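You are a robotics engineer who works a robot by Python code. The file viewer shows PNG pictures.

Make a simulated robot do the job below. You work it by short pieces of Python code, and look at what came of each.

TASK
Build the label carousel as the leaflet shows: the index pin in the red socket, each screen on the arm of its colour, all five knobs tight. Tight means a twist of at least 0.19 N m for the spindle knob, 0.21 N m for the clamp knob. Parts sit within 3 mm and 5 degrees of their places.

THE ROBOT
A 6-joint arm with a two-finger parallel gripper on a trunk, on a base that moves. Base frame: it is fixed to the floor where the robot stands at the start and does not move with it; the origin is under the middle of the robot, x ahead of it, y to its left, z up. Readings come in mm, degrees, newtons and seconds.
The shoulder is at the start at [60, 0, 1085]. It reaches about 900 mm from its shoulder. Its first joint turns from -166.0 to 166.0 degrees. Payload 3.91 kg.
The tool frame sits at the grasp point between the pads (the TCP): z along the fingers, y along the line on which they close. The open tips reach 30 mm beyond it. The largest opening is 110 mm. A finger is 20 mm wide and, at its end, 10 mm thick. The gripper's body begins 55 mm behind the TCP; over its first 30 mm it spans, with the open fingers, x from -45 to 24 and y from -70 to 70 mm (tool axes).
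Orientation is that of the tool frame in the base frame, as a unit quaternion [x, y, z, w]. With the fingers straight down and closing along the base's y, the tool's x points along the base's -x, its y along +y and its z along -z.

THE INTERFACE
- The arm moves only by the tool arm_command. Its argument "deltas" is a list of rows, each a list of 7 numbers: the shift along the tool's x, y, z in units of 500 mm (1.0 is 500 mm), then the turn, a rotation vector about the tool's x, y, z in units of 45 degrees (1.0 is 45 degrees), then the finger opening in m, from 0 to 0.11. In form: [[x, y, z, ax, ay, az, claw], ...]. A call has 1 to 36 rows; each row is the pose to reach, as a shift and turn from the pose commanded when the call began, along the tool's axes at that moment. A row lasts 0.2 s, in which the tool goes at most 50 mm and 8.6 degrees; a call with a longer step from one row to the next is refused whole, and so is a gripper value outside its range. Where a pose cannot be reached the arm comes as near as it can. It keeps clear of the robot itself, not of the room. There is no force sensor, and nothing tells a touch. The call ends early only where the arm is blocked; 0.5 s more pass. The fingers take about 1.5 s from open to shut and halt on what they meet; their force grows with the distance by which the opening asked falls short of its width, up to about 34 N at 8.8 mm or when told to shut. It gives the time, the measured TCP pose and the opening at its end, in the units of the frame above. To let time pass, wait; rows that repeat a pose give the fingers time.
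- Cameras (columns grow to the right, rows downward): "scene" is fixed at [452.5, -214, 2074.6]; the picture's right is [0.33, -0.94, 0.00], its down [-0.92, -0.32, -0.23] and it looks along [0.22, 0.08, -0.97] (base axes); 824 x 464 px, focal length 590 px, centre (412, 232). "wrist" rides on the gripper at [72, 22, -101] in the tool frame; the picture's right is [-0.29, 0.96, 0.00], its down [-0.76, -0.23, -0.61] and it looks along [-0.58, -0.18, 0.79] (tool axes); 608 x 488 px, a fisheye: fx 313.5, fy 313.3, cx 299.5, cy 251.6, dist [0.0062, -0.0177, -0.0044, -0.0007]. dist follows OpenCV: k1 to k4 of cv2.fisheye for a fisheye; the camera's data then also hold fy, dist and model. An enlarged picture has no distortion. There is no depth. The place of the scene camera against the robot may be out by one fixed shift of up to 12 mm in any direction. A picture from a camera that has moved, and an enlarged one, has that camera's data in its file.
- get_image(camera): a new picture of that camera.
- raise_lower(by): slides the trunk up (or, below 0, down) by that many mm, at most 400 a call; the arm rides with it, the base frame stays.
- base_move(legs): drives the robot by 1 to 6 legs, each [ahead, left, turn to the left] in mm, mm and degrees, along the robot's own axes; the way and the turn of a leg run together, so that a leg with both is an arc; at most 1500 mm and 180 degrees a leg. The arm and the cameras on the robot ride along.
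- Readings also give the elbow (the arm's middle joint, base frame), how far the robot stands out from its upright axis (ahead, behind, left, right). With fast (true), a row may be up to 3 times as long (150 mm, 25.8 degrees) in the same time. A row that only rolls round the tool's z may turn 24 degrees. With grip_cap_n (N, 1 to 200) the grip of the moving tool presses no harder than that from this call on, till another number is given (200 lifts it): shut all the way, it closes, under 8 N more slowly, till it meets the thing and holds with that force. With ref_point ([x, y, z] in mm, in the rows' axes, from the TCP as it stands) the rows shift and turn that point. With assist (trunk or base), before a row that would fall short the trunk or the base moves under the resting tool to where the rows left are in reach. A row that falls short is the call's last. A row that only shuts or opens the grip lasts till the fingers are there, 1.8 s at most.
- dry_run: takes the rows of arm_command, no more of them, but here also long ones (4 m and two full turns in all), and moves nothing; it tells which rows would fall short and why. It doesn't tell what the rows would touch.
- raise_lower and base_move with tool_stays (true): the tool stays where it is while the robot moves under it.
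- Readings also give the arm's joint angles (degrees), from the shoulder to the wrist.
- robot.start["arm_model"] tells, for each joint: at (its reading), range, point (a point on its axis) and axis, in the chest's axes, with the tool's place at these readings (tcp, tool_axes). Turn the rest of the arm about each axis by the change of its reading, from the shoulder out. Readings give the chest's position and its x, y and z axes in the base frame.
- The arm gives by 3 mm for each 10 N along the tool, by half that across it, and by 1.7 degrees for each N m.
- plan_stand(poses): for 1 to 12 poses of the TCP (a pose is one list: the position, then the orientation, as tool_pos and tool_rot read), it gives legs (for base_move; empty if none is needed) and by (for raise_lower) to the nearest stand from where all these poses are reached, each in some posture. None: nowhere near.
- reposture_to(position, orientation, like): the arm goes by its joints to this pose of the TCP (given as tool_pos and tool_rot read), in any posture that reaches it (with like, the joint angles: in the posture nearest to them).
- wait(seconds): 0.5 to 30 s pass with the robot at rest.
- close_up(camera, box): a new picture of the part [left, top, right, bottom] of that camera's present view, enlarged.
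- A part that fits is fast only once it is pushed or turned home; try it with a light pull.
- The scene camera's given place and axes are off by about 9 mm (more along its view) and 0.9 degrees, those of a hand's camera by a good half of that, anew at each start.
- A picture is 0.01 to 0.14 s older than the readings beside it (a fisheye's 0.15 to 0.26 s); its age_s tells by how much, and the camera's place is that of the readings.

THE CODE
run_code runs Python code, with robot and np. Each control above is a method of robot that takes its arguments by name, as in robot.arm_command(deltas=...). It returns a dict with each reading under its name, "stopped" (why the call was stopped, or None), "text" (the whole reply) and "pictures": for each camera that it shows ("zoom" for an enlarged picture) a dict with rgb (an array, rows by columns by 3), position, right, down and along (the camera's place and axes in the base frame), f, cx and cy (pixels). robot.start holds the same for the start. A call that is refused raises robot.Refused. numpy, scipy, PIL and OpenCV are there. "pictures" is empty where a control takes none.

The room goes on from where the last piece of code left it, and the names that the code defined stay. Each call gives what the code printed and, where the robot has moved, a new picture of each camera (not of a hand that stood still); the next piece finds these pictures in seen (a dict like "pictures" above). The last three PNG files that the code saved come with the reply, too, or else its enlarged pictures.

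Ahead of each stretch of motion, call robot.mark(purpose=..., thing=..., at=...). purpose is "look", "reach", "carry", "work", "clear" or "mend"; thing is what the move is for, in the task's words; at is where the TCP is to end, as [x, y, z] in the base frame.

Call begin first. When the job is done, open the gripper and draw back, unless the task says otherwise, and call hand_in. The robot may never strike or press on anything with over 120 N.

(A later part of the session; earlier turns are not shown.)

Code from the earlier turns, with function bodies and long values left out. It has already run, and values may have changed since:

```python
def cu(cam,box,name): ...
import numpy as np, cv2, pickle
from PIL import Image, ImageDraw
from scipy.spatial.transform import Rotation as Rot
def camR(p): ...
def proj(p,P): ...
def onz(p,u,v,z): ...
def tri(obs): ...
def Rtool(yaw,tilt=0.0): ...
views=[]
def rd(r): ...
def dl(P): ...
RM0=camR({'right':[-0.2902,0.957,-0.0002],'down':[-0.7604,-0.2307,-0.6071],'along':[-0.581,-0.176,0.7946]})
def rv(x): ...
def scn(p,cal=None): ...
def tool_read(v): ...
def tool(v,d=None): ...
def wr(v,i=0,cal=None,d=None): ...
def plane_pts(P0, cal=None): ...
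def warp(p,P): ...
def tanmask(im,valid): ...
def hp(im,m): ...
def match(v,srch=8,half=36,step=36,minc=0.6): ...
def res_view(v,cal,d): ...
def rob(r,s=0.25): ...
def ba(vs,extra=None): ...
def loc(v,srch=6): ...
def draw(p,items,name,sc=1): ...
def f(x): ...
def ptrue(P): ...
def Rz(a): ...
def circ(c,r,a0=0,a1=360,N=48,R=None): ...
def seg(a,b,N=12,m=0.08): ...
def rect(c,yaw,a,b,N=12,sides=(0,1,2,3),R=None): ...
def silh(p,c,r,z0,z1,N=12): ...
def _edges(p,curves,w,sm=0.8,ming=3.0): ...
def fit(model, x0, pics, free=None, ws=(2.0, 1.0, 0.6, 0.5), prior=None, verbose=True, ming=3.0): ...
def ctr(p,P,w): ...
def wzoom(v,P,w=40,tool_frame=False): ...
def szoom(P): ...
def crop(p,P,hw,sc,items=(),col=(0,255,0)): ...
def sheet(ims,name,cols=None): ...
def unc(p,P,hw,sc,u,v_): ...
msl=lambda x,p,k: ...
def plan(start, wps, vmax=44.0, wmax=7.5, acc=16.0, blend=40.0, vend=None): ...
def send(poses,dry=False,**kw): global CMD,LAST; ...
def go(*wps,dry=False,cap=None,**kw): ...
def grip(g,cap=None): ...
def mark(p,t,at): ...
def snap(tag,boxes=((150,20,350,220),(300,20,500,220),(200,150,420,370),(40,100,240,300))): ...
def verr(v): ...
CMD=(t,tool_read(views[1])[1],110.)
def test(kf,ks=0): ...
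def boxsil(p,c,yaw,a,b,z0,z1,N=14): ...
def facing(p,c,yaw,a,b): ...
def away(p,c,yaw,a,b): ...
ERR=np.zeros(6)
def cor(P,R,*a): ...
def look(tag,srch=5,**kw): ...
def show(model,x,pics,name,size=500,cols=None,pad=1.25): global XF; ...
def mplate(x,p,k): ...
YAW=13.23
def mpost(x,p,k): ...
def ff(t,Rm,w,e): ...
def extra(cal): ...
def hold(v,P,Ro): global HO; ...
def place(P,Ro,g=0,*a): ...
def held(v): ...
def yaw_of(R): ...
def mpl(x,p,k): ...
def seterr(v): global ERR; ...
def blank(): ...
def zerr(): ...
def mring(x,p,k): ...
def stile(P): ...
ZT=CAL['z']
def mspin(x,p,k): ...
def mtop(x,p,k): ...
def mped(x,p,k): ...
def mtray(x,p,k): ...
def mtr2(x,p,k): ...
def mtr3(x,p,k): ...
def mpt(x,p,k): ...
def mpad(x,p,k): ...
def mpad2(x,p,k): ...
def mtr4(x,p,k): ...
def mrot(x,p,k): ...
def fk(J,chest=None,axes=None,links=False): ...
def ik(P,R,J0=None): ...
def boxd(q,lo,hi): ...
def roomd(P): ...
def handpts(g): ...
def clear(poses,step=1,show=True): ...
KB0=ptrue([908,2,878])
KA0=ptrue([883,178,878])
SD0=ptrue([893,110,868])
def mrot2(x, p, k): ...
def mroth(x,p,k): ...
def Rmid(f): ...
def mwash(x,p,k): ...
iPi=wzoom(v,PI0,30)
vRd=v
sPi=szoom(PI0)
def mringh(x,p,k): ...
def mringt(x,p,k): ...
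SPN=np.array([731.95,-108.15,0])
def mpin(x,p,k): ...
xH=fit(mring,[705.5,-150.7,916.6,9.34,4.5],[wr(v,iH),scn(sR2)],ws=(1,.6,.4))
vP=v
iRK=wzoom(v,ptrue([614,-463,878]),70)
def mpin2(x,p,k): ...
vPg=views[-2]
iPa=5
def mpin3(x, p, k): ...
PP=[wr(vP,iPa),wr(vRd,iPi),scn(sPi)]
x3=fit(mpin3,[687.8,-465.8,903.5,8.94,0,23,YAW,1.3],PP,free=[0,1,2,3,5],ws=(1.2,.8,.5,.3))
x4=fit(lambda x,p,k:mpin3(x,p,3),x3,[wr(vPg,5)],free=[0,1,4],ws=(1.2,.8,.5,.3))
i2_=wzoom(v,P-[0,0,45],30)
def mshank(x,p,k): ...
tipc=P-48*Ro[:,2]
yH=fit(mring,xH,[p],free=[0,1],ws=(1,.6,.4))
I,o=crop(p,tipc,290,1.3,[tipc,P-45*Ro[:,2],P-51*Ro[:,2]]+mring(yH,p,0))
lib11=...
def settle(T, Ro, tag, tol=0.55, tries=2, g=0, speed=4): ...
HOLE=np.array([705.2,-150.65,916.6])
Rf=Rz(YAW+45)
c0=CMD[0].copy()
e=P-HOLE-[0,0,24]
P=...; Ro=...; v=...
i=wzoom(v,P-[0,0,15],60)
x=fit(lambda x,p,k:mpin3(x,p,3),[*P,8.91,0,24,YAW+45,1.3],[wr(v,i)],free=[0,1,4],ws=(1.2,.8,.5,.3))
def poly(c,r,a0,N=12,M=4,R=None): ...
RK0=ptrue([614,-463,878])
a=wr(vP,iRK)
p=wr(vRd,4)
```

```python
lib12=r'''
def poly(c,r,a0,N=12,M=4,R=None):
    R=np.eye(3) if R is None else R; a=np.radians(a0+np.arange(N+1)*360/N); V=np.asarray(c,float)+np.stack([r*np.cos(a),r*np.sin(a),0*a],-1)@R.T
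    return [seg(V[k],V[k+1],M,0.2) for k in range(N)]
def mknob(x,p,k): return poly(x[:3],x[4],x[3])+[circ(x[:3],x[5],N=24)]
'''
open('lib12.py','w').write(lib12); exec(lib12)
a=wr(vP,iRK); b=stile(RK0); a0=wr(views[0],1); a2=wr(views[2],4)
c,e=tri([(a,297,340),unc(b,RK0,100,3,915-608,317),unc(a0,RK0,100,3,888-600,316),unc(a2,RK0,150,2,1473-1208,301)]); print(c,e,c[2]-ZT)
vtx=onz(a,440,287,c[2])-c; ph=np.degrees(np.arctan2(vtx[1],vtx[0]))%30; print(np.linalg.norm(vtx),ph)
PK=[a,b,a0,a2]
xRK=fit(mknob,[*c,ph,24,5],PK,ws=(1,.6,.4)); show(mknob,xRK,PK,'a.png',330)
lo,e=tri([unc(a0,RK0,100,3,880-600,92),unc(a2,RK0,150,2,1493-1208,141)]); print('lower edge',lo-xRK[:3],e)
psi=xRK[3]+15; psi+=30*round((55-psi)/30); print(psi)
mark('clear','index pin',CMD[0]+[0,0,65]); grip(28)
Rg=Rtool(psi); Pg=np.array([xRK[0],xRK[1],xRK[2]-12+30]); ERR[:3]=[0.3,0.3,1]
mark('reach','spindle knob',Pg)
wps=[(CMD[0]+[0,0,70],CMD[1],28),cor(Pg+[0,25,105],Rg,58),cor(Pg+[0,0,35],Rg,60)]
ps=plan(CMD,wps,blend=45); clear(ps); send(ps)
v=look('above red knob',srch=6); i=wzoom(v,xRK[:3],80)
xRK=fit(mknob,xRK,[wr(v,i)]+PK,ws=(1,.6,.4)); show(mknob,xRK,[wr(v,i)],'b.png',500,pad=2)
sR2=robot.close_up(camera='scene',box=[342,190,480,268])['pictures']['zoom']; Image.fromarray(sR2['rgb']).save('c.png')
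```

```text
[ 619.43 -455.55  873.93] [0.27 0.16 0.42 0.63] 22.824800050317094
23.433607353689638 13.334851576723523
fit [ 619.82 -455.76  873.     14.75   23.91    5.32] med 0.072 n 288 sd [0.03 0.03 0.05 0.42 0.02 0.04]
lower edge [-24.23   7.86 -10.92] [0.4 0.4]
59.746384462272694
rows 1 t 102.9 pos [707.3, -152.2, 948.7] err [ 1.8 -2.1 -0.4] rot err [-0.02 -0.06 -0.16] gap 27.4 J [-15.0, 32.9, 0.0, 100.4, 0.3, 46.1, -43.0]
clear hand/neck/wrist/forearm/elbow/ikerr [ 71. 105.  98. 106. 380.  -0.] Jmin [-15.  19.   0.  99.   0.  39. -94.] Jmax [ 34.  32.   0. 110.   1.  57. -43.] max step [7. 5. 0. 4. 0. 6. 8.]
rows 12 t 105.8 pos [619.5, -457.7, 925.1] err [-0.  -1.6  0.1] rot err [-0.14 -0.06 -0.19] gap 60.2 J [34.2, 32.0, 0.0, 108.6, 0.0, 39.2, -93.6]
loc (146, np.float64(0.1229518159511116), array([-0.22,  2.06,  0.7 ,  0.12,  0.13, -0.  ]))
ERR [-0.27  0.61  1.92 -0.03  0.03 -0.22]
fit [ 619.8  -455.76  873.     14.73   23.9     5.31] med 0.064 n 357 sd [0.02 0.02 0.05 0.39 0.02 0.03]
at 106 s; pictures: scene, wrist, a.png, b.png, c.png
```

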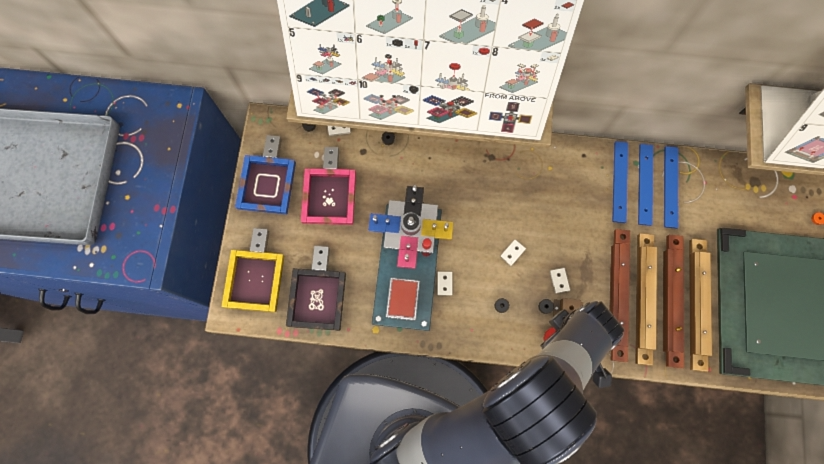

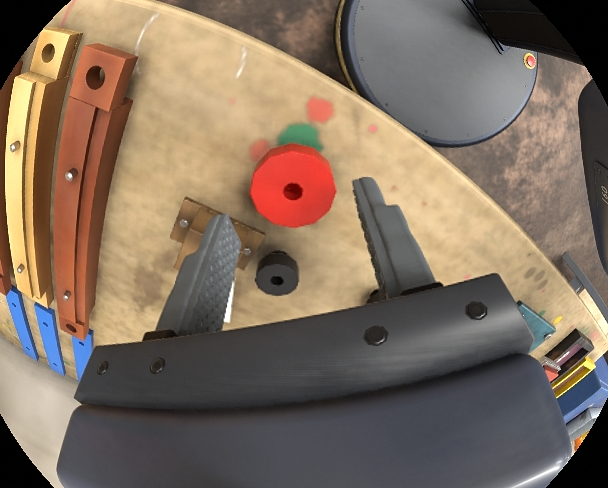

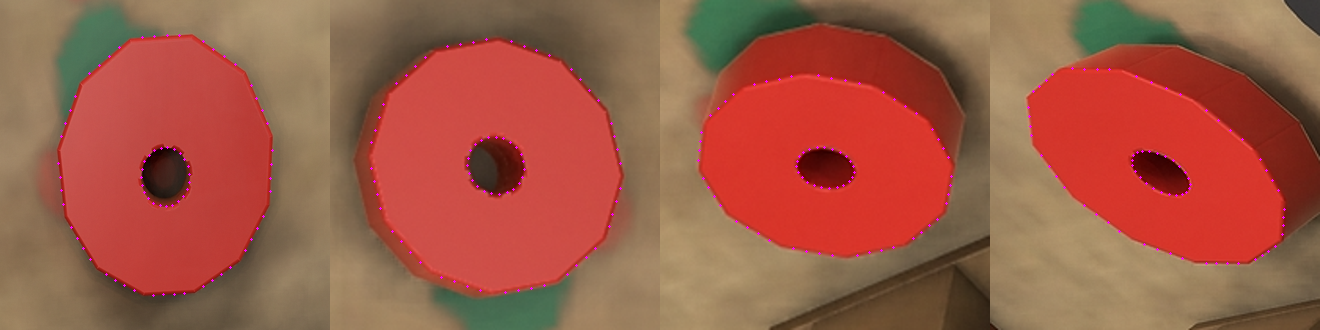

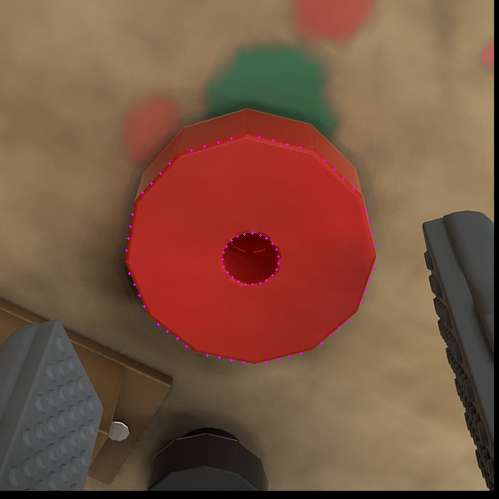

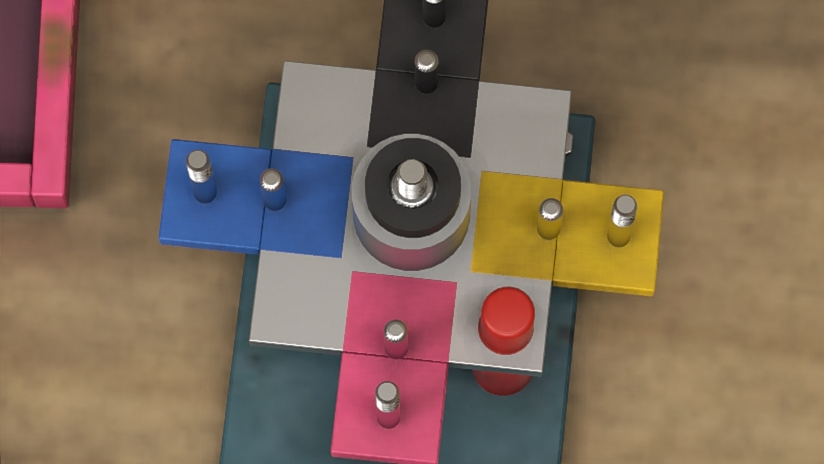

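```python
Pg=np.array([xRK[0],xRK[1],xRK[2]-12.5+30]); ERR[2]=1.5
go(cor(Pg+[0,0,12],Rg,57),cor(Pg,Rg,57,10)); grip(0,cap=15)
v=look('red knob gripped'); i=wzoom(v,xRK[:3],80)
def mknobh(x,p,k):
    # leaves out the flats under the pads
    cs=poly(x[:3],x[4],x[3],R=TILT(x)); yd=camR(p).T@RM0@[0,1,0]
    keep=[c for c,c0 in zip(cs,poly(XF[:3],XF[4],XF[3])) if abs((c0.mean(0)-XF[:3])@yd)<0.75*XF[4]]
    return keep+[circ(x[:3],x[5],N=24,R=TILT(x))]
def TILT(x): return rv([x[6],x[7],0]) if len(x)>6 else np.eye(3)
x=fit(mknobh,xRK,[wr(v,i)],free=[0,1,3],ws=(1.5,1,.6,.4)); xKh=x.copy(); show(mknobh,x,[wr(v,i)],'a.png',400,pad=1.5)
hold(v,x[:3],Rz(x[3])); HK=x[2]-ZT; print(HK)
ERR[:3]=[0.5,-1.5,0.3]; ph=x[3]+105
w=place(SPN+[0,0,972.4+HK+4],Rz(ph))
mark('carry','spindle knob',w[0]-[0,0,5])
wps=[(CMD[0]+[0,0,75],Rz(8)@CMD[1],0),(w[0]+[-35,-110,30],Rz(80)@CMD[1],0),(w[0]+[0,0,20],w[1],0),w+(8,)]
ps=plan(CMD,wps,blend=30,wmax=8.3); o=clear(ps)
if o.min(0)[:5].min()>10:
    send(ps)
    v=look('red knob over spindle'); P,Ro=held(v); i=wzoom(v,P-[0,0,10],90)
    x=fit(mknobh,[*P,yaw_of(Ro),*xKh[4:6]],[wr(v,i)],free=[0,1,3],ws=(1,.6,.4)); print(P-SPN-[0,0,HK],x[:3]-P)
    Image.fromarray(v['pics'][i]['rgb']).save('b.png')
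    cu('scene',[340,110,480,250],'c.png')
```

```text
rows 4 t 106.9 pos [622.1, -457.4, 889.0] err [ 2. -1. -0.] rot err [-0.1   0.1  -0.34] gap 57.0 J [34.2, 37.8, 0.0, 108.8, 0.0, 33.4, -93.5]
rows 1 t 108.1 pos [622.3, -457.4, 889.1] err [ 2.2 -1.   0.1] rot err [-0.1   0.1  -0.19] gap 46.0 J [34.1, 37.8, 0.0, 108.7, -0.1, 33.5, -93.4]
loc (102, np.float64(0.09221407823156369), array([-1.2 ,  0.94, -0.01,  0.  ,  0.03, -0.  ]))
ERR [ 0.66 -0.25  0.61 -0.08  0.09 -0.24]
fit [ 620.57 -456.47  873.     13.46   23.9     5.31] med 0.061 n 48 sd [0.08 0.07 1.75]
held at [-0.04  0.21 16.61]
21.893957836585287
clear hand/neck/wrist/forearm/elbow/ikerr [ 25.  69.  85.  93. 386.  -0.] Jmin [ -20.   19.    0.   88.    0.   35. -144.] Jmax [ 34.  36.   0. 109.   0.  63. -95.] max step [5. 5. 0. 3. 0. 6. 5.]
rows 18 t 112.2 pos [733.5, -107.6, 1015.5] err [ 2.  -1.1  0.9] rot err [-0.12 -0.04 -0.19] gap 46.0 J [-19.8, 30.6, 0.0, 89.2, 0.0, 60.1, -144.4]
loc (412, np.float64(0.10116142563748554), array([-2.64, -0.91, -1.26, -0.  ,  0.24,  0.01]))
ERR [-1.34 -1.94 -0.17 -0.05  0.26 -0.12]
fit [ 730.01 -108.56  997.82  119.61   23.9     5.31] med 0.035 n 41 sd [0.06 0.08 1.79]
[ -1.89  -0.43 975.93] [-0.05  0.02  0.  ]
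at 112 s; pictures: scene, wrist, a.png, b.png, c.png
```

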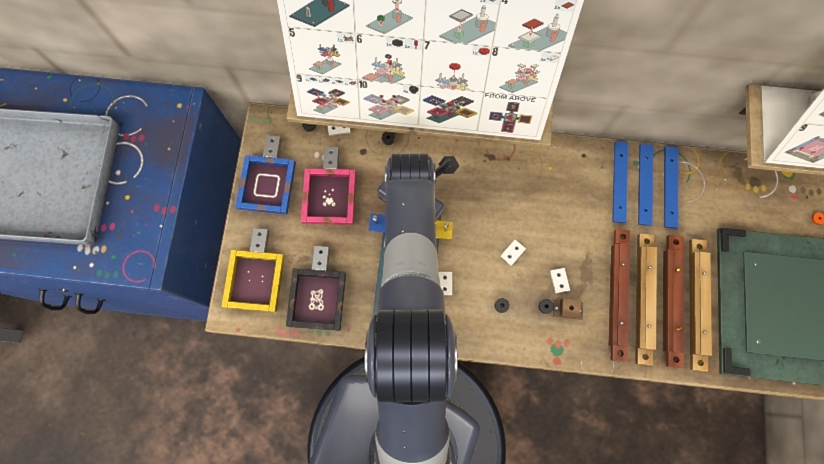

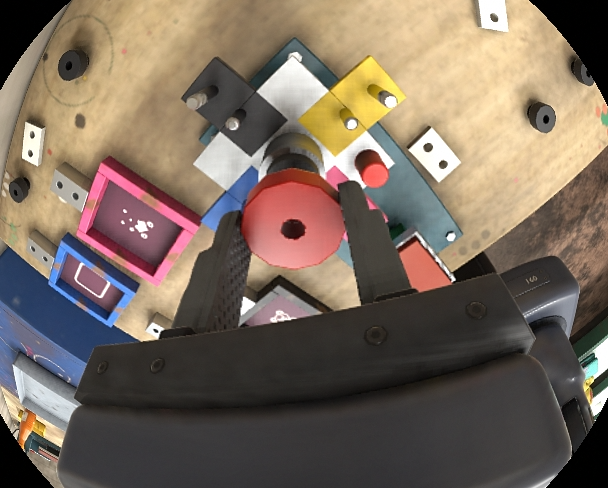

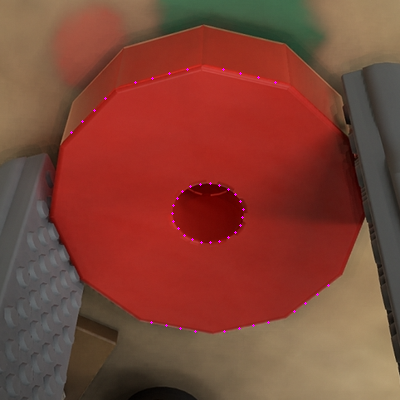

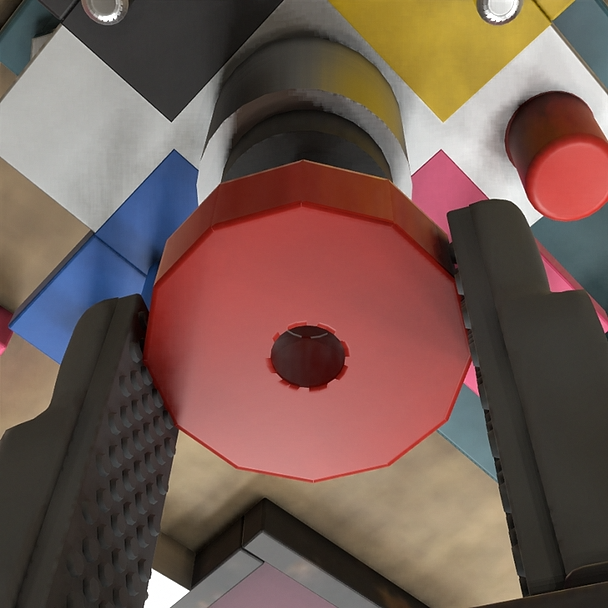

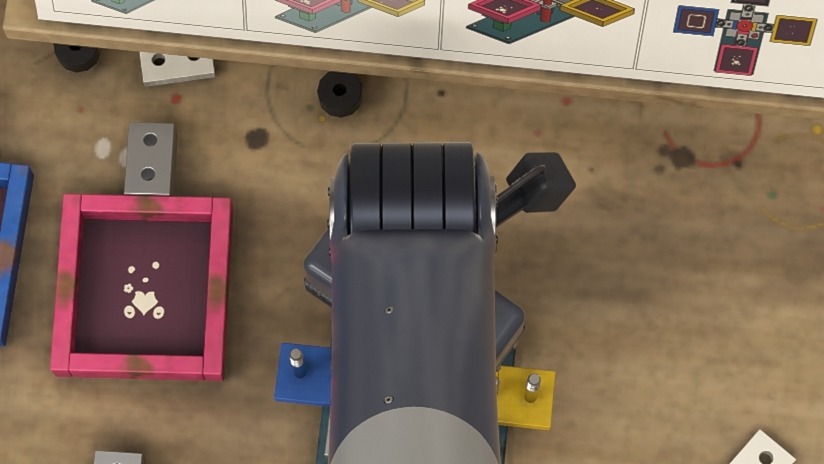

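```python
z=robot.close_up(camera='scene',box=[340,110,480,250])['pictures']['zoom']; t,R=tool(v)
for q,h in(((577,186),108),((562,153),108),((525,152),108),((558,211),108),((510,175),108),((304,267),90),((524,320),90),((360,143),205),((480,143),205),((328,215),205),((497,215),205)):
    print(q,(R.T@(onz(scn(z),*q,t[2]+h)-t)).round(),dl(onz(scn(z),*q,t[2]+h)-t).round())
vK=v; iKB2=wzoom(v,KB0,30); iSD2=wzoom(v,SD0,30); iKA2=wzoom(v,KA0,22)
mark('work','spindle knob',CMD[0]-[0,0,20])
v,e=settle(SPN+[0,0,972.4+HK+0.8],Rz(ph),'red knob near',tol=0.6)
blank()
```

```text
(577, 186) [  92.   38. -108.] [ 63. -77. 108.]
(562, 153) [ 103.   22. -108.] [ 80. -68. 108.]
(525, 152) [  92.    6. -108.] [ 79. -49. 108.]
(558, 211) [  75.   38. -108.] [ 49. -69. 108.]
(510, 175) [  77.    6. -108.] [ 65. -43. 108.]
(304, 267) [-19. -56. -90.] [10. 58. 90.]
(524, 320) [ 22.  54. -90.] [ -6. -58.  90.]
(360, 143) [  18.  -42. -205.] [ 36.  28. 205.]
(480, 143) [  50.    3. -205.] [ 43. -27. 205.]
(328, 215) [ -19.  -34. -205.] [ -0.  39. 205.]
(497, 215) [  25.   30. -205.] [  9. -38. 205.]
rows 1 t 112.6 pos [736.4, -106.7, 1012.2] err [ 3.  -0.7  0.3] rot err [-0.12 -0.04 -0.19] gap 46.0 J [-19.7, 31.1, 0.0, 89.0, 0.0, 59.8, -144.5]
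loc (413, np.float64(0.10231864873982488), array([-3.42, -1.28,  0.22,  0.04,  0.13,  0.01]))
ERR [-1.78 -1.79  1.09 -0.04  0.19 -0.12]
 e [-0.47  0.17  1.26]
at 113 s; pictures: scene, wrist, a.png
```

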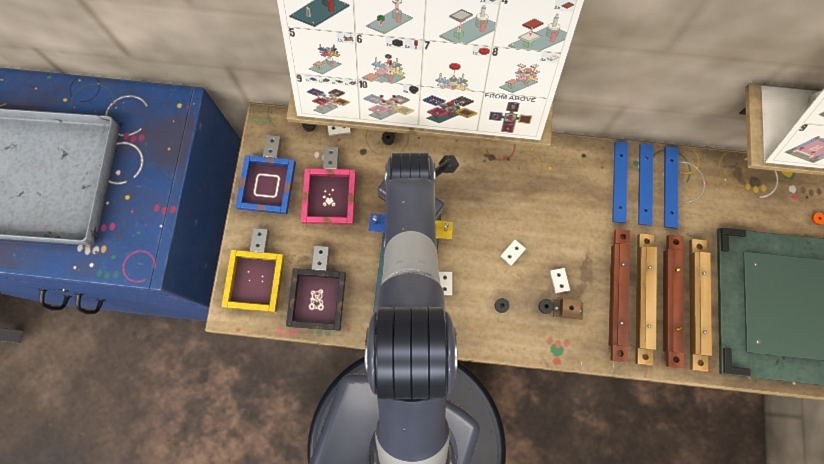

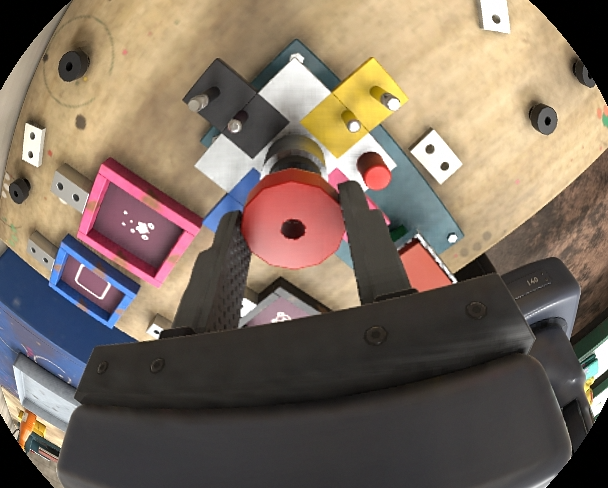

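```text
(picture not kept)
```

```python
go((CMD[0]+[0.4,-0.1,-1.5],CMD[1],0,2),(CMD[0]+[0.4,-0.1,-6],CMD[1],0,3),blend=1)
v=look('red knob on tip'); P,Ro=held(v); i=wzoom(v,P-[0,0,10],90)
x=fit(mknobh,[*P,yaw_of(Ro),*xKh[4:6],0,0],[wr(v,i)],free=[0,1,2,3,6,7],ws=(1,.6,.4)); print(P-SPN-[0,0,HK],x[:3]-P)
Image.fromarray(v['pics'][i]['rgb']).save('a.png')
```

```text
rows 3 t 113.6 pos [734.9, -107.9, 1006.2] err [ 1.1 -1.8  0.3] rot err [-0.23 -0.02 -0.19] gap 46.0 J [-19.8, 31.7, 0.0, 89.3, -0.1, 59.0, -144.4]
loc (405, np.float64(0.10516982338253911), array([-2.1 , -0.77,  0.13, -0.07,  0.12,  0.06]))
ERR [-1.44 -1.74  0.56 -0.16  0.3  -0.15]
fit [ 732.48 -108.22  990.66  120.36   23.9     5.31   -2.54   -1.26] med 0.07 n 46 sd [0.68 0.51 1.31 1.85 0.77 1.39]
[  0.24   0.09 967.94] [ 0.29 -0.16  0.83]
at 114 s; pictures: scene, wrist, a.png
```

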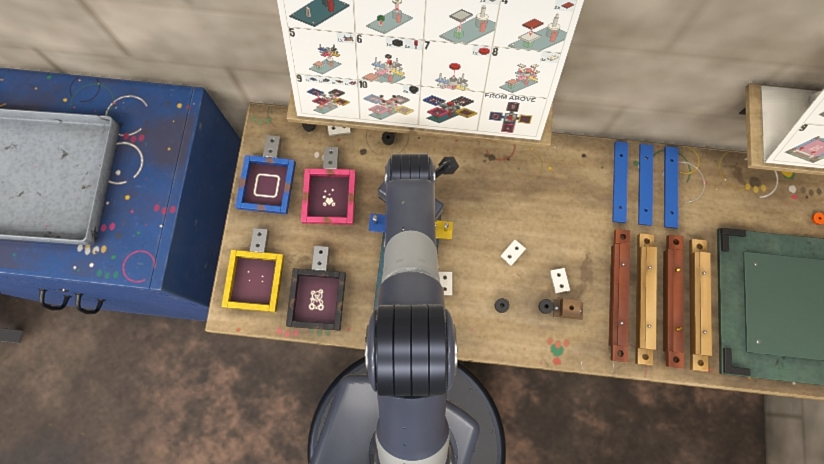

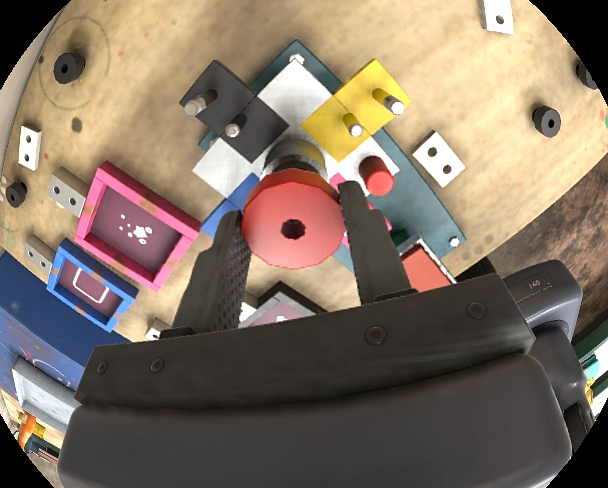

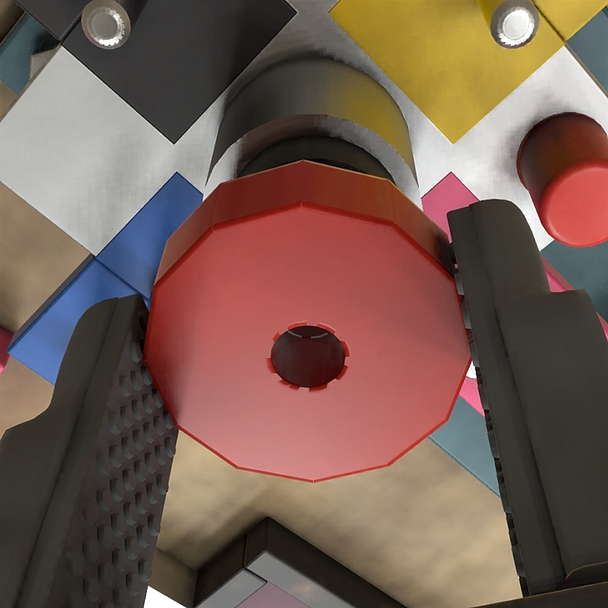

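```python
go((CMD[0]+[0,0,-6],CMD[1],0,3))
v=look('red knob on tip 2'); P,Ro=held(v); i=wzoom(v,P-[0,0,10],90)
x=fit(mknobh,[*P,yaw_of(Ro),*xKh[4:6],0,0],[wr(v,i)],free=[0,1,3],ws=(1,.6,.4)); print(P-SPN-[0,0,HK],x[:3]-P)
Image.fromarray(v['pics'][i]['rgb']).save('a.png')
```

```text
rows 2 t 114.2 pos [733.6, -107.6, 1001.0] err [-0.2 -1.5  1.1] rot err [-0.33  0.11 -0.19] gap 46.1 J [-19.8, 32.2, 0.0, 89.6, -0.1, 58.4, -144.4]
loc (402, np.float64(0.11156761380569691), array([-0.19, -0.73,  1.78,  0.15,  0.12, -0.03]))
ERR [-1.38 -1.84  3.47 -0.04  0.36 -0.14]
fit [ 732.13 -108.1   986.74  117.37   23.9     5.31    0.      0.  ] med 0.056 n 45 sd [0.06 0.08 2.42]
[  0.28   0.02 964.84] [-0.1   0.03  0.  ]
at 114 s; pictures: scene, wrist, a.png
```

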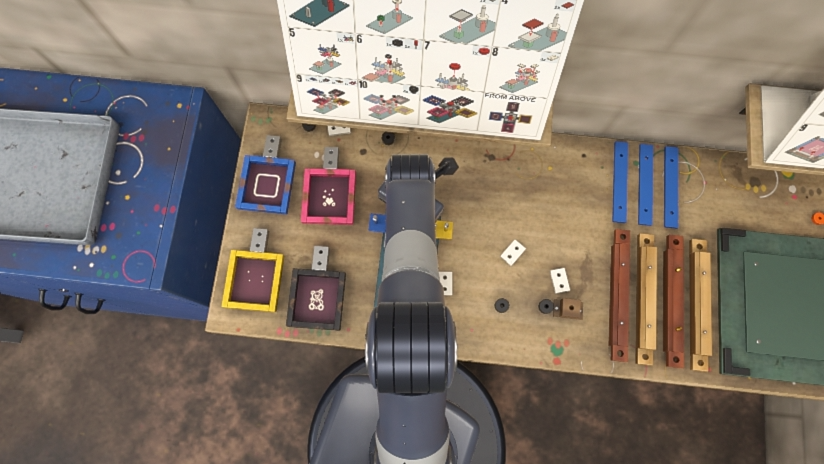

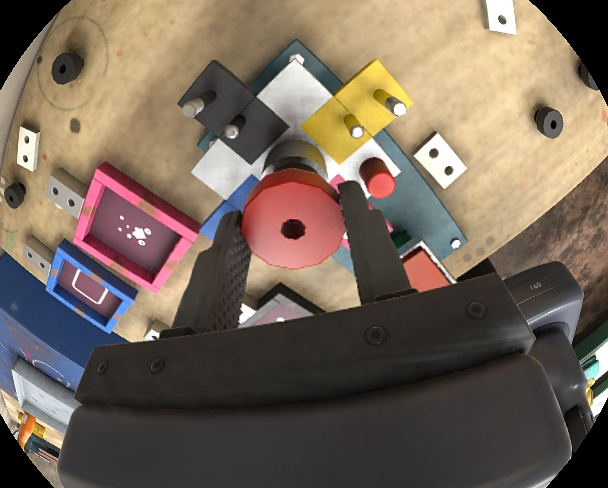

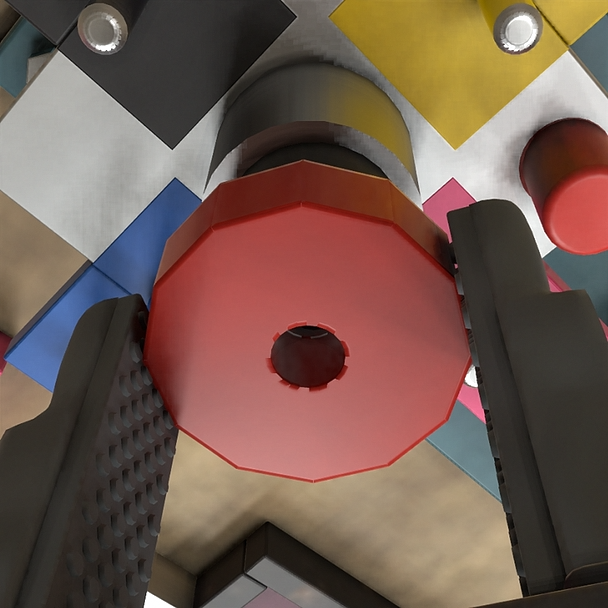

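```python
v=look('red knob on tip 2b'); print(held(v)[0]-SPN-[0,0,HK], v['pics'][0]['age_s'])
r=robot.wait(seconds=0.5); LAST=rd(r); print(r['clock'],r['tool_pos'])
v=look('red knob on tip 2c'); print(held(v)[0]-SPN-[0,0,HK], v['pics'][0]['age_s']); blank()
```

```text
loc (400, np.float64(0.10660899911045618), array([-0.19, -0.73,  1.78,  0.15,  0.12, -0.03]))
ERR [-1.38 -1.85  3.47 -0.04  0.36 -0.14]
[  0.28   0.02 964.84] 0.186
114.7 [733.6, -107.6, 1001.0]
loc (395, np.float64(0.11358401472050872), array([-0.74, -1.03, -0.56, -0.01,  0.17, -0.04]))
ERR [-1.91 -2.13  1.13 -0.24  0.44 -0.14]
[ -0.27  -0.33 962.5 ] 0.198
at 115 s; pictures: scene, wrist, a.png
```

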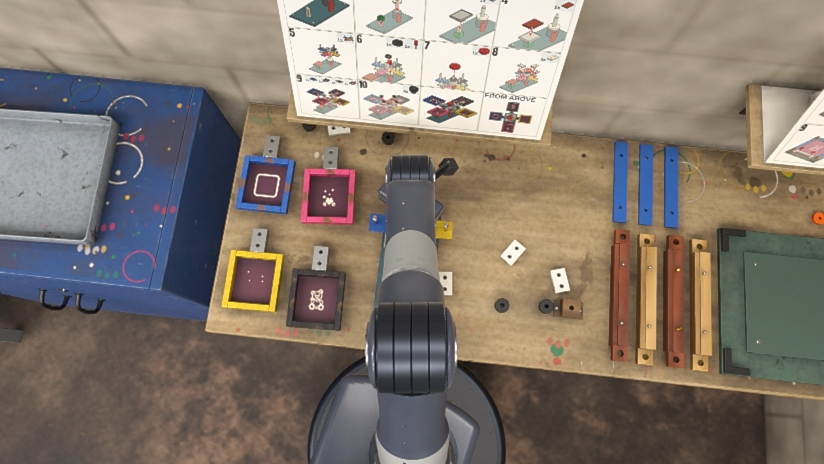

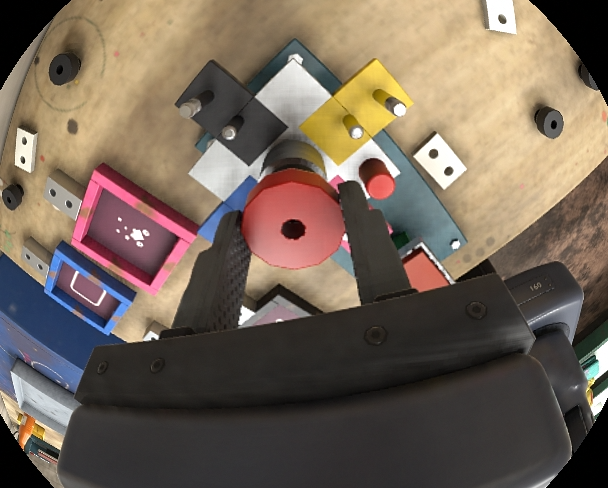

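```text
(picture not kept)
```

```python
lib13=r'''
def look(tag,srch=5,wait=False,**kw):
    global LAST
    if wait: LAST=rd(robot.wait(seconds=0.5))
    v=snap(tag,**kw); o=loc(v,srch)
    if not wait and v['d'][2]>0.3: 
        seterr(v); ERR[2]-=v['d'][2]-0.0
    else: seterr(v)
    print('   loc',o[0],np.round(o[1],2),o[2]); return v
def settle(T,Ro,tag,tol=0.55,tries=2,g=0,speed=4):
    for k in range(tries):
        go(place(T,Ro,g,speed)); v=look(tag,wait=True); P,R_=held(v); e=P-T; print(' e',e)
        if np.hypot(*e[:2])<tol: break
    return v,e
'''
open('lib13.py','w').write(lib13); exec(lib13)
go((CMD[0]+[0.2,0.2,-4],CMD[1],0,3))
v=look('red knob on tip 3',wait=True); P,Ro=held(v); i=wzoom(v,P-[0,0,10],90)
x=fit(mknobh,[*P,yaw_of(Ro),*xKh[4:6],0,0],[wr(v,i)],free=[0,1,3],ws=(1,.6,.4)); print(P-SPN-[0,0,HK],x[:3]-P)
Image.fromarray(v['pics'][i]['rgb']).save('a.png')
```

```text
rows 2 t 115.4 pos [733.5, -107.6, 1000.7] err [-0.5 -1.7  4.8] rot err [-0.23 -0.02 -0.19] gap 46.1 J [-19.7, 32.2, 0.0, 89.7, -0.1, 58.0, -144.4]
ERR [-2.16 -2.41  4.7  -0.12  0.13 -0.11]
   loc 393 0.1 [-1.74 -1.2  -0.44  0.02  0.18  0.01]
fit [ 731.24 -108.33  983.96  112.85   23.9     5.31    0.      0.  ] med 0.057 n 46 sd [0.07 0.08 1.48]
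[ -0.23  -0.37 962.07] [-0.48  0.19  0.  ]
at 116 s; pictures: scene, wrist, a.png
```

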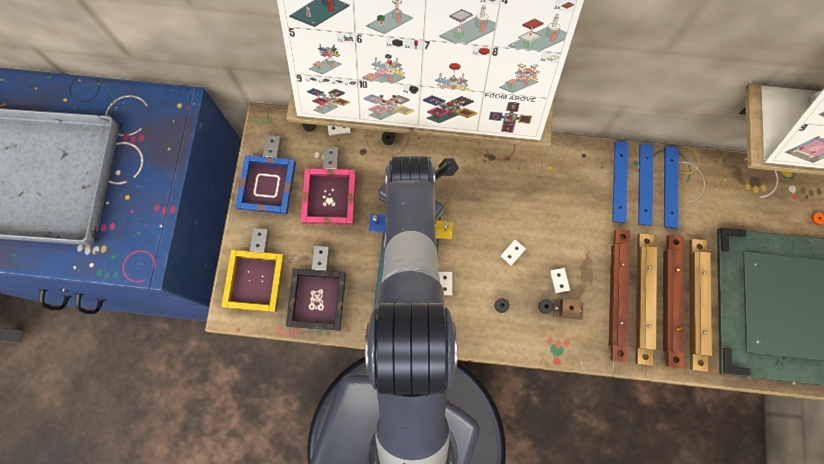

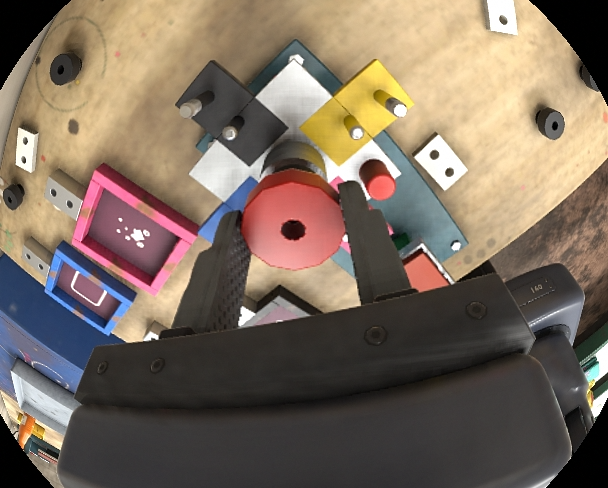

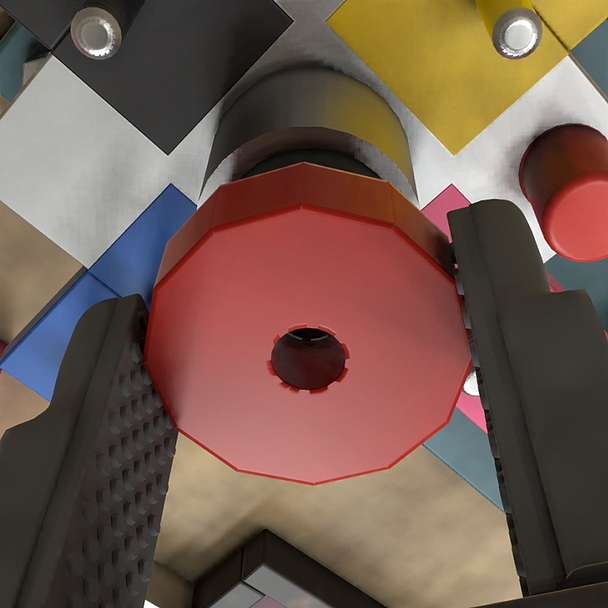

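```python
ECC=np.array([1.1,-0.1,0]); psi0=yaw_of(CMD[1]@np.diag([-1,1,-1])); print(psi0)
Kc=CMD[0]+Rz(psi0)@ECC     # commanded point that stays on the spindle's axis
def turn_rows(Kc,p0,p1,z0,z1,g,ecc,step=22.):
    N=int(np.ceil(abs(p1-p0)/step))+2; s=np.r_[0.35,0.75,np.ones(N-4),0.75,0.35]; f=np.cumsum(s)/s.sum()
    return [(np.r_[(Kc-Rz(p0+(p1-p0)*a)@ecc)[:2],z0+(z1-z0)*min(1,a)],Rtool(p0+(p1-p0)*a),g) for a in f]
z0=CMD[0][2]+1.8
ps=turn_rows(Kc,psi0,psi0-270,z0,z0-1.1,0,ECC); clear(ps)
try: r=send(ps,grip_cap_n=10)
except robot.Refused as e_:
    print(e_); ps=turn_rows(Kc,psi0,psi0-270,z0,z0-1.1,0,ECC,step=8.3); r=send(ps,grip_cap_n=10)
v=look('red knob turned 1',wait=True); P,Ro=held(v); i=wzoom(v,P-[0,0,10],90)
x=fit(mknobh,[*P,yaw_of(Ro),*xKh[4:6],0,0],[wr(v,i)],free=[0,1,3],ws=(1.5,1,.6,.4)); print(P-SPN-[0,0,HK],x[:3]-P,yaw_of(Ro))
Image.fromarray(v['pics'][i]['rgb']).save('a.png')
```

```text
164.56245531921633
clear hand/neck/wrist/forearm/elbow/ikerr [ 20.  67.  76.  84. 374.  -0.] Jmin [ -20.   32.    0.   90.    0.   57. -137.] Jmax [-20.  33.   0.  90.   0.  58. 126.] max step [ 0.  0.  0.  0.  0.  0. 21.]
rows 15 t 119.4 pos [733.8, -107.3, 998.8] err [ 0.5 -2.8  2.2] rot err [-0.32  0.04  0.16] gap 45.9 J [-20.0, 32.5, 0.0, 89.6, -0.3, 58.2, 125.6]
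ERR [-1.86 -3.43  2.26 -0.49  0.28  0.1 ]
   loc 345 0.14 [-2.06 -1.05 -0.46 -0.15 -0.    0.03]
fit [ 731.05 -109.02  982.23 -153.28   23.9     5.31    0.      0.  ] med 0.079 n 46 sd [0.1  0.08 1.95]
[ -0.35  -0.   960.33] [-0.55 -0.86  0.  ] -151.4153215858249
at 120 s; pictures: scene, wrist, a.png
```

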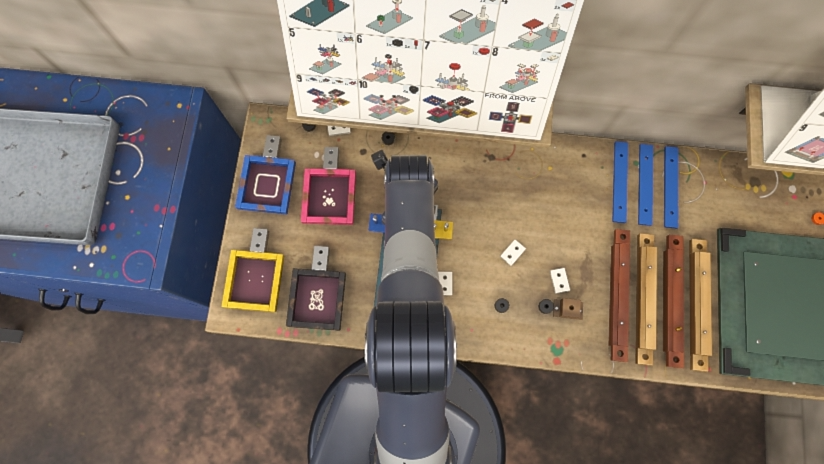

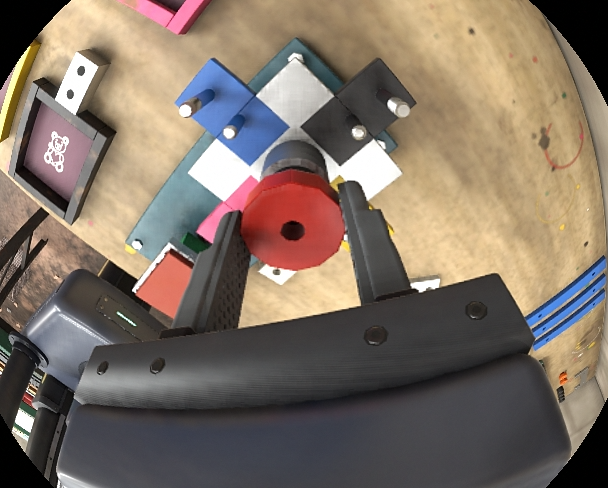

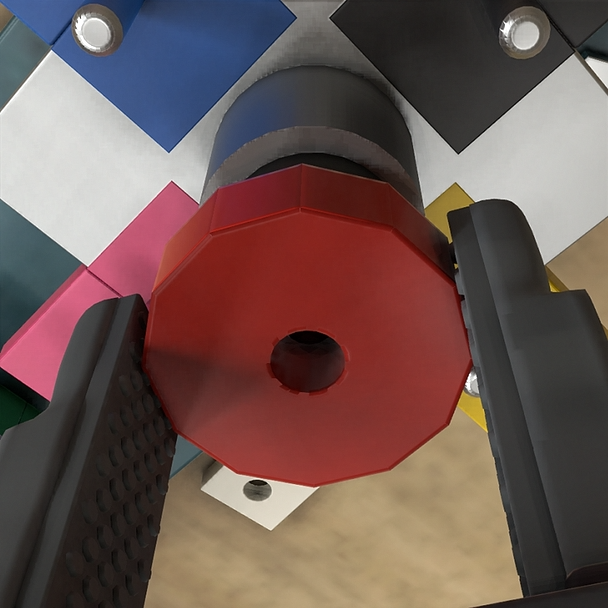

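```python
lib14=r'''
def toolyaw(R): return yaw_of(R@np.diag([-1,1,-1]))
def turn_rows(Kc,p0,p1,z0,z1,g,ecc=np.zeros(3),step=23.):
    N=int(np.ceil(abs(p1-p0)/step))+1; N=max(N,4); s=np.r_[0.5,np.ones(N-2),0.5]; f=np.cumsum(s)/s.sum()
    return [(np.r_[(Kc-Rz(p0+(p1-p0)*a)@ecc)[:2],z0+(z1-z0)*a],Rtool(p0+(p1-p0)*a),g) for a in f]
def knob_state(v,axis,ztop,Rk,rh,w=90):
    t,R=tool(v); psi=toolyaw(R); f=Rz(psi)@[0,1,0]; i=wzoom(v,[axis[0],axis[1],ztop-6],w); p=wr(v,i); best=None
    def m(x,p,k):
        c=np.array([axis[0],axis[1],x[0]])+x[2]*f; a=np.degrees(np.arctan2(*(p['position']-c)[1::-1]))
        cs=poly(c,Rk,x[1],M=5); c0=poly(np.zeros(3),Rk,XF[1])
        return [q for q,q0 in zip(cs,c0) if abs(q0.mean(0)@f)<0.75*Rk]+[circ(c,rh,N=24)]
    for ph in (psi+15,psi+25,psi+5):
        x=fit(m,[ztop,ph,0],[p],ws=(2,1,.6,.4),verbose=False,ming=1.5)
        Q,Nn,G=_edges(p,m(x,p,0),3,ming=1.5); sc=np.mean(np.minimum(abs(((proj(p,np.concatenate(m(x,p,0)))-Q)*Nn).sum(1)),1.5))
        if best is None or sc<best[0]: best=(sc,x)
    x=best[1]; slip=(x[1]-psi)%30-15
    print('   knob top %.2f slip %.1f side %.2f score %.2f'%(x[0],slip,x[2],best[0])); return x[0],slip,i,m,x
'''
open('lib14.py','w').write(lib14); exec(lib14)
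zk,slip,i,m,x=knob_state(v,SPN,984,23.9,5.3); show(m,x,[wr(v,i)],'a.png',400)
PS0=psi0; PS1=psi0-270
def stroke(Kc,ztop,gopen,cap,p0,p1,pitch=1.5,depth=12.5,ez=0.6,pfrom=None):
    z=ztop-depth+30-ez; pf=pfrom if pfrom is not None else p1
    ps=[(CMD[0],CMD[1],gopen)]; back=turn_rows(Kc,pf,p0,CMD[0][2],z,gopen); ps+=back+[(back[-1][0],back[-1][1],0)]
    ps+=turn_rows(Kc,p0,p1,z,z-pitch*(p0-p1)/360-0.2,0)
    return send(ps,grip_cap_n=cap)
for k in range(4):
    r=stroke(Kc,zk,56,10,PS0,PS1)
    v=look('red knob turned',wait=True); zk,slip,i,m,x=knob_state(v,SPN,zk-1.1,23.9,5.3)
    if r['stopped'] or abs(slip)>3 or verr(v)[5]>0.5: break
show(m,x,[wr(v,i)],'b.png',500,pad=1.6)
```

```text
knob top 983.66 slip 2.6 side -0.32 score 0.51
rows 28 t 127.3 pos [733.8, -107.7, 999.0] err [ 0.8 -2.2 -0.2] rot err [-0.23  0.11  0.  ] gap 46.2 J [-19.9, 32.2, 0.0, 89.9, 0.0, 58.1, 125.6]
ERR [-1.6  -2.77 -0.11 -0.26  0.24 -0.07]
   loc 343 0.14 [-1.35 -0.83 -0.57 -0.15  0.02  0.03]
   knob top 982.63 slip 2.6 side -0.33 score 0.51
rows 28 t 135.4 pos [733.3, -107.2, 997.9] err [ 0.3 -1.7 -0.3] rot err [-0.3   0.2  -0.09] gap 46.3 J [-19.9, 32.4, 0.0, 89.8, -0.2, 58.0, 125.8]
ERR [-1.59 -2.88  0.01 -0.42  0.32 -0.2 ]
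   loc 345 0.13 [-1.52 -0.85 -0.19 -0.1   0.08  0.01]
   knob top 981.50 slip 2.6 side -0.30 score 0.49
rows 28 t 143.3 pos [732.9, -106.2, 998.0] err [-0.1 -0.7  0.9] rot err [-0.14  0.18 -0.09] gap 46.2 J [-19.8, 32.4, 0.0, 90.0, 0.0, 57.7, 125.7]
ERR [-1.61 -2.95  0.03 -0.28  0.24 -0.2 ]
   loc 341 0.14 [-1.66 -1.58 -0.89 -0.09  0.02 -0.02]
   knob top 980.32 slip 2.1 side -0.27 score 0.49
rows 28 t 151.1 pos [733.0, -107.3, 997.9] err [ 0.  -1.8  2. ] rot err [-0.16  0.02 -0.41] gap 46.2 J [-19.9, 32.5, 0.0, 90.1, -0.2, 57.5, 126.1]
ERR [-1.65 -2.81  0.18 -0.41  0.12 -0.44]
   loc 340 0.13 [-1.67 -0.71 -1.35 -0.13  0.06  0.06]
   knob top 979.27 slip 2.4 side -0.28 score 0.55
at 152 s; pictures: scene, wrist, a.png, b.png
```

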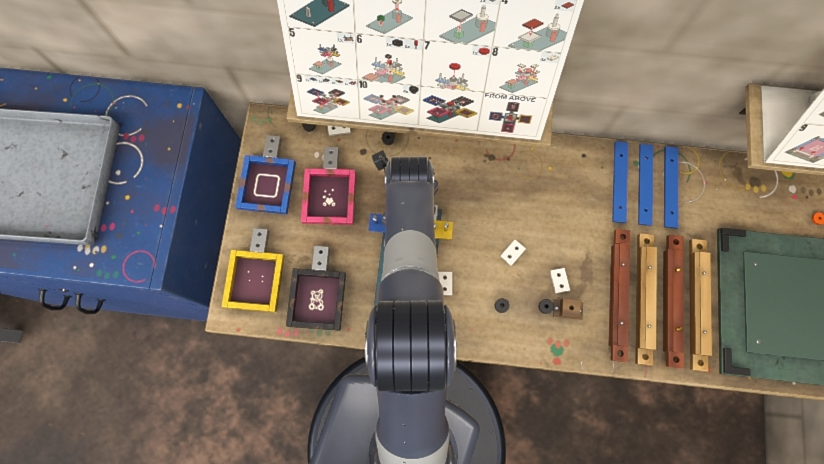

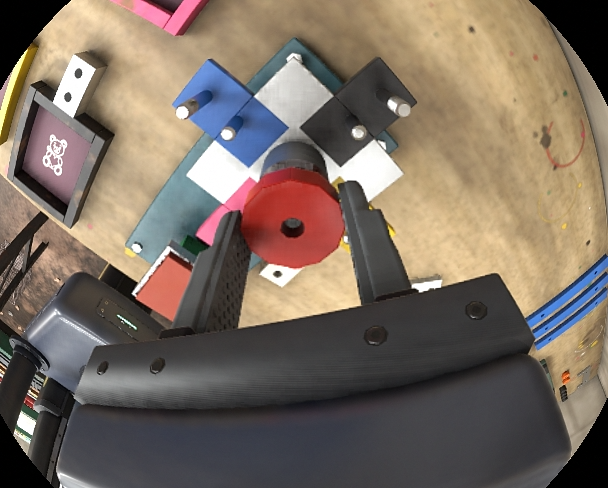

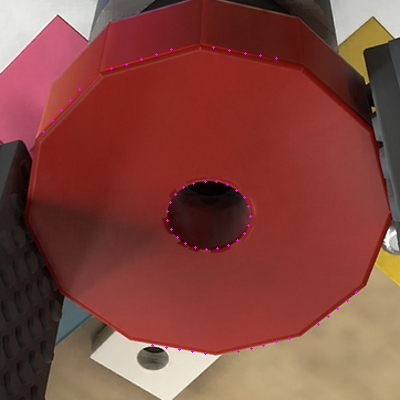

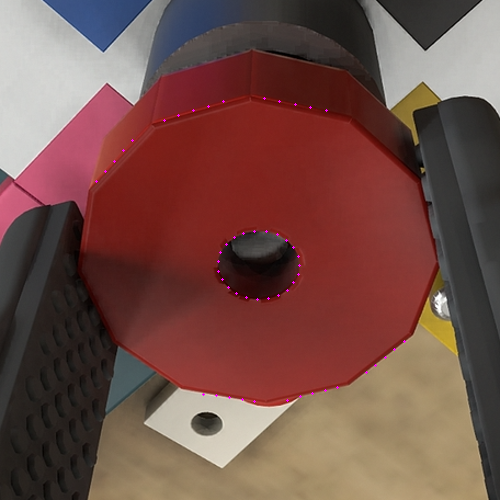

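```python
def lag(): return Rot.from_matrix(Rot.from_quat(LAST['tool_rot']).as_matrix()@CMD[1].T).as_rotvec(degrees=True)[2]
def more(da,pitch=1.5,step=12.):
    p0=toolyaw(CMD[1]); return send(turn_rows(CMD[0],p0,p0-da,CMD[0][2],CMD[0][2]-pitch*da/360,0,step=step))
r=stroke(Kc,zk,56,10,PS0,PS0-210,pfrom=PS1)
for k in range(2):
    if lag()>0.4 or LAST['finger_gap']>46.7: break
    more(30)
v=look('red knob turned',wait=True); zk,slip,i,m,x=knob_state(v,SPN,zk-1.1,23.9,5.3); show(m,x,[wr(v,i)],'a.png',500,pad=1.6)
```

```text
rows 26 t 158.6 pos [733.4, -109.1, 995.3] err [ 0.4 -3.6  0.2] rot err [-0.06  0.15  0.  ] gap 46.3 J [-19.7, 32.6, 0.0, 90.1, 0.0, 57.4, 65.5]
rows 4 t 160.1 pos [733.1, -106.8, 996.7] err [ 0.1 -1.3  1.7] rot err [-0.25  0.05 -0.18] gap 46.0 J [-19.9, 32.6, 0.0, 90.1, -0.3, 57.4, 95.8]
rows 4 t 161.4 pos [733.5, -106.5, 996.5] err [ 0.5 -1.   1.7] rot err [-0.05  0.25 -0.09] gap 46.0 J [-19.8, 32.8, 0.0, 89.9, 0.0, 57.6, 125.5]
ERR [-1.44 -2.49 -0.04 -0.32  0.37 -0.08]
   loc 336 0.14 [-2.11 -1.01 -1.71 -0.08  0.02 -0.05]
   knob top 978.92 slip 1.9 side -0.21 score 0.60
at 162 s; pictures: scene, wrist, a.png
```

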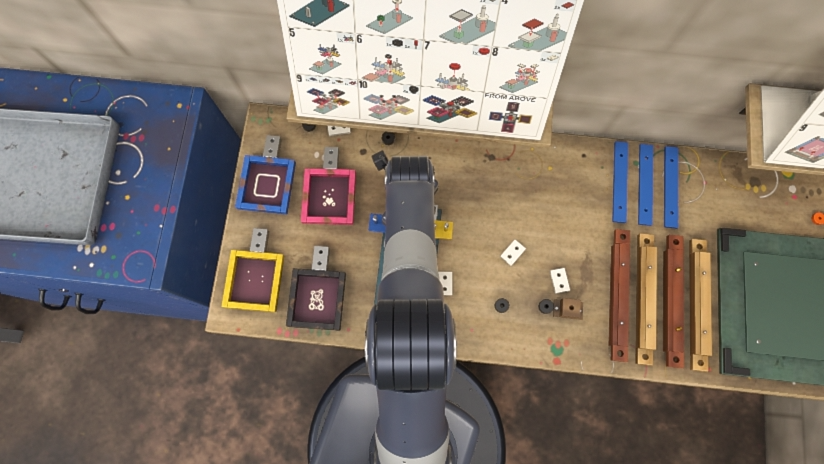

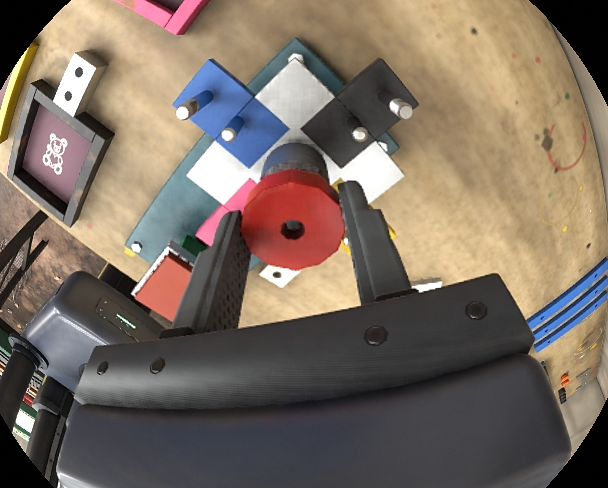

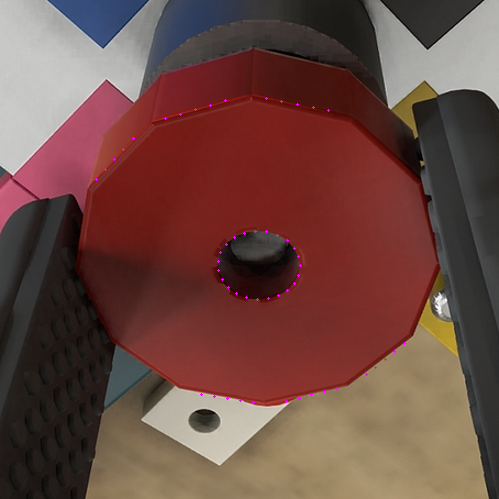

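```python
more(8)
v=look('red knob test',wait=True); zk,slip,i,m,x=knob_state(v,SPN,zk,23.9,5.3); show(m,x,[wr(v,i)],'a.png',500,pad=1.6)
print(lag(),verr(v)[5],LAST['finger_gap'],LAST['joint angles'],toolyaw(CMD[1]))
```

```text
rows 4 t 163.0 pos [732.9, -106.0, 994.6] err [-0.1 -0.5 -0.2] rot err [-0.13  0.19  0.28] gap 47.2 J [-19.9, 32.7, 0.0, 89.9, -0.1, 57.5, 133.2]
ERR [-1.19 -1.99  0.01 -0.32  0.28  0.28]
   loc 352 0.14 [-1.34 -1.75 -0.04 -0.17  0.08  0.01]
   knob top 978.84 slip 7.3 side -0.14 score 0.62
0.2776067042893221 0.27927795891729545 46.7 [-19.9, 32.7, 0.0, 89.9, -0.1, 57.5, 133.3] -113.43754468078369
at 163 s; pictures: scene, wrist, a.png
```

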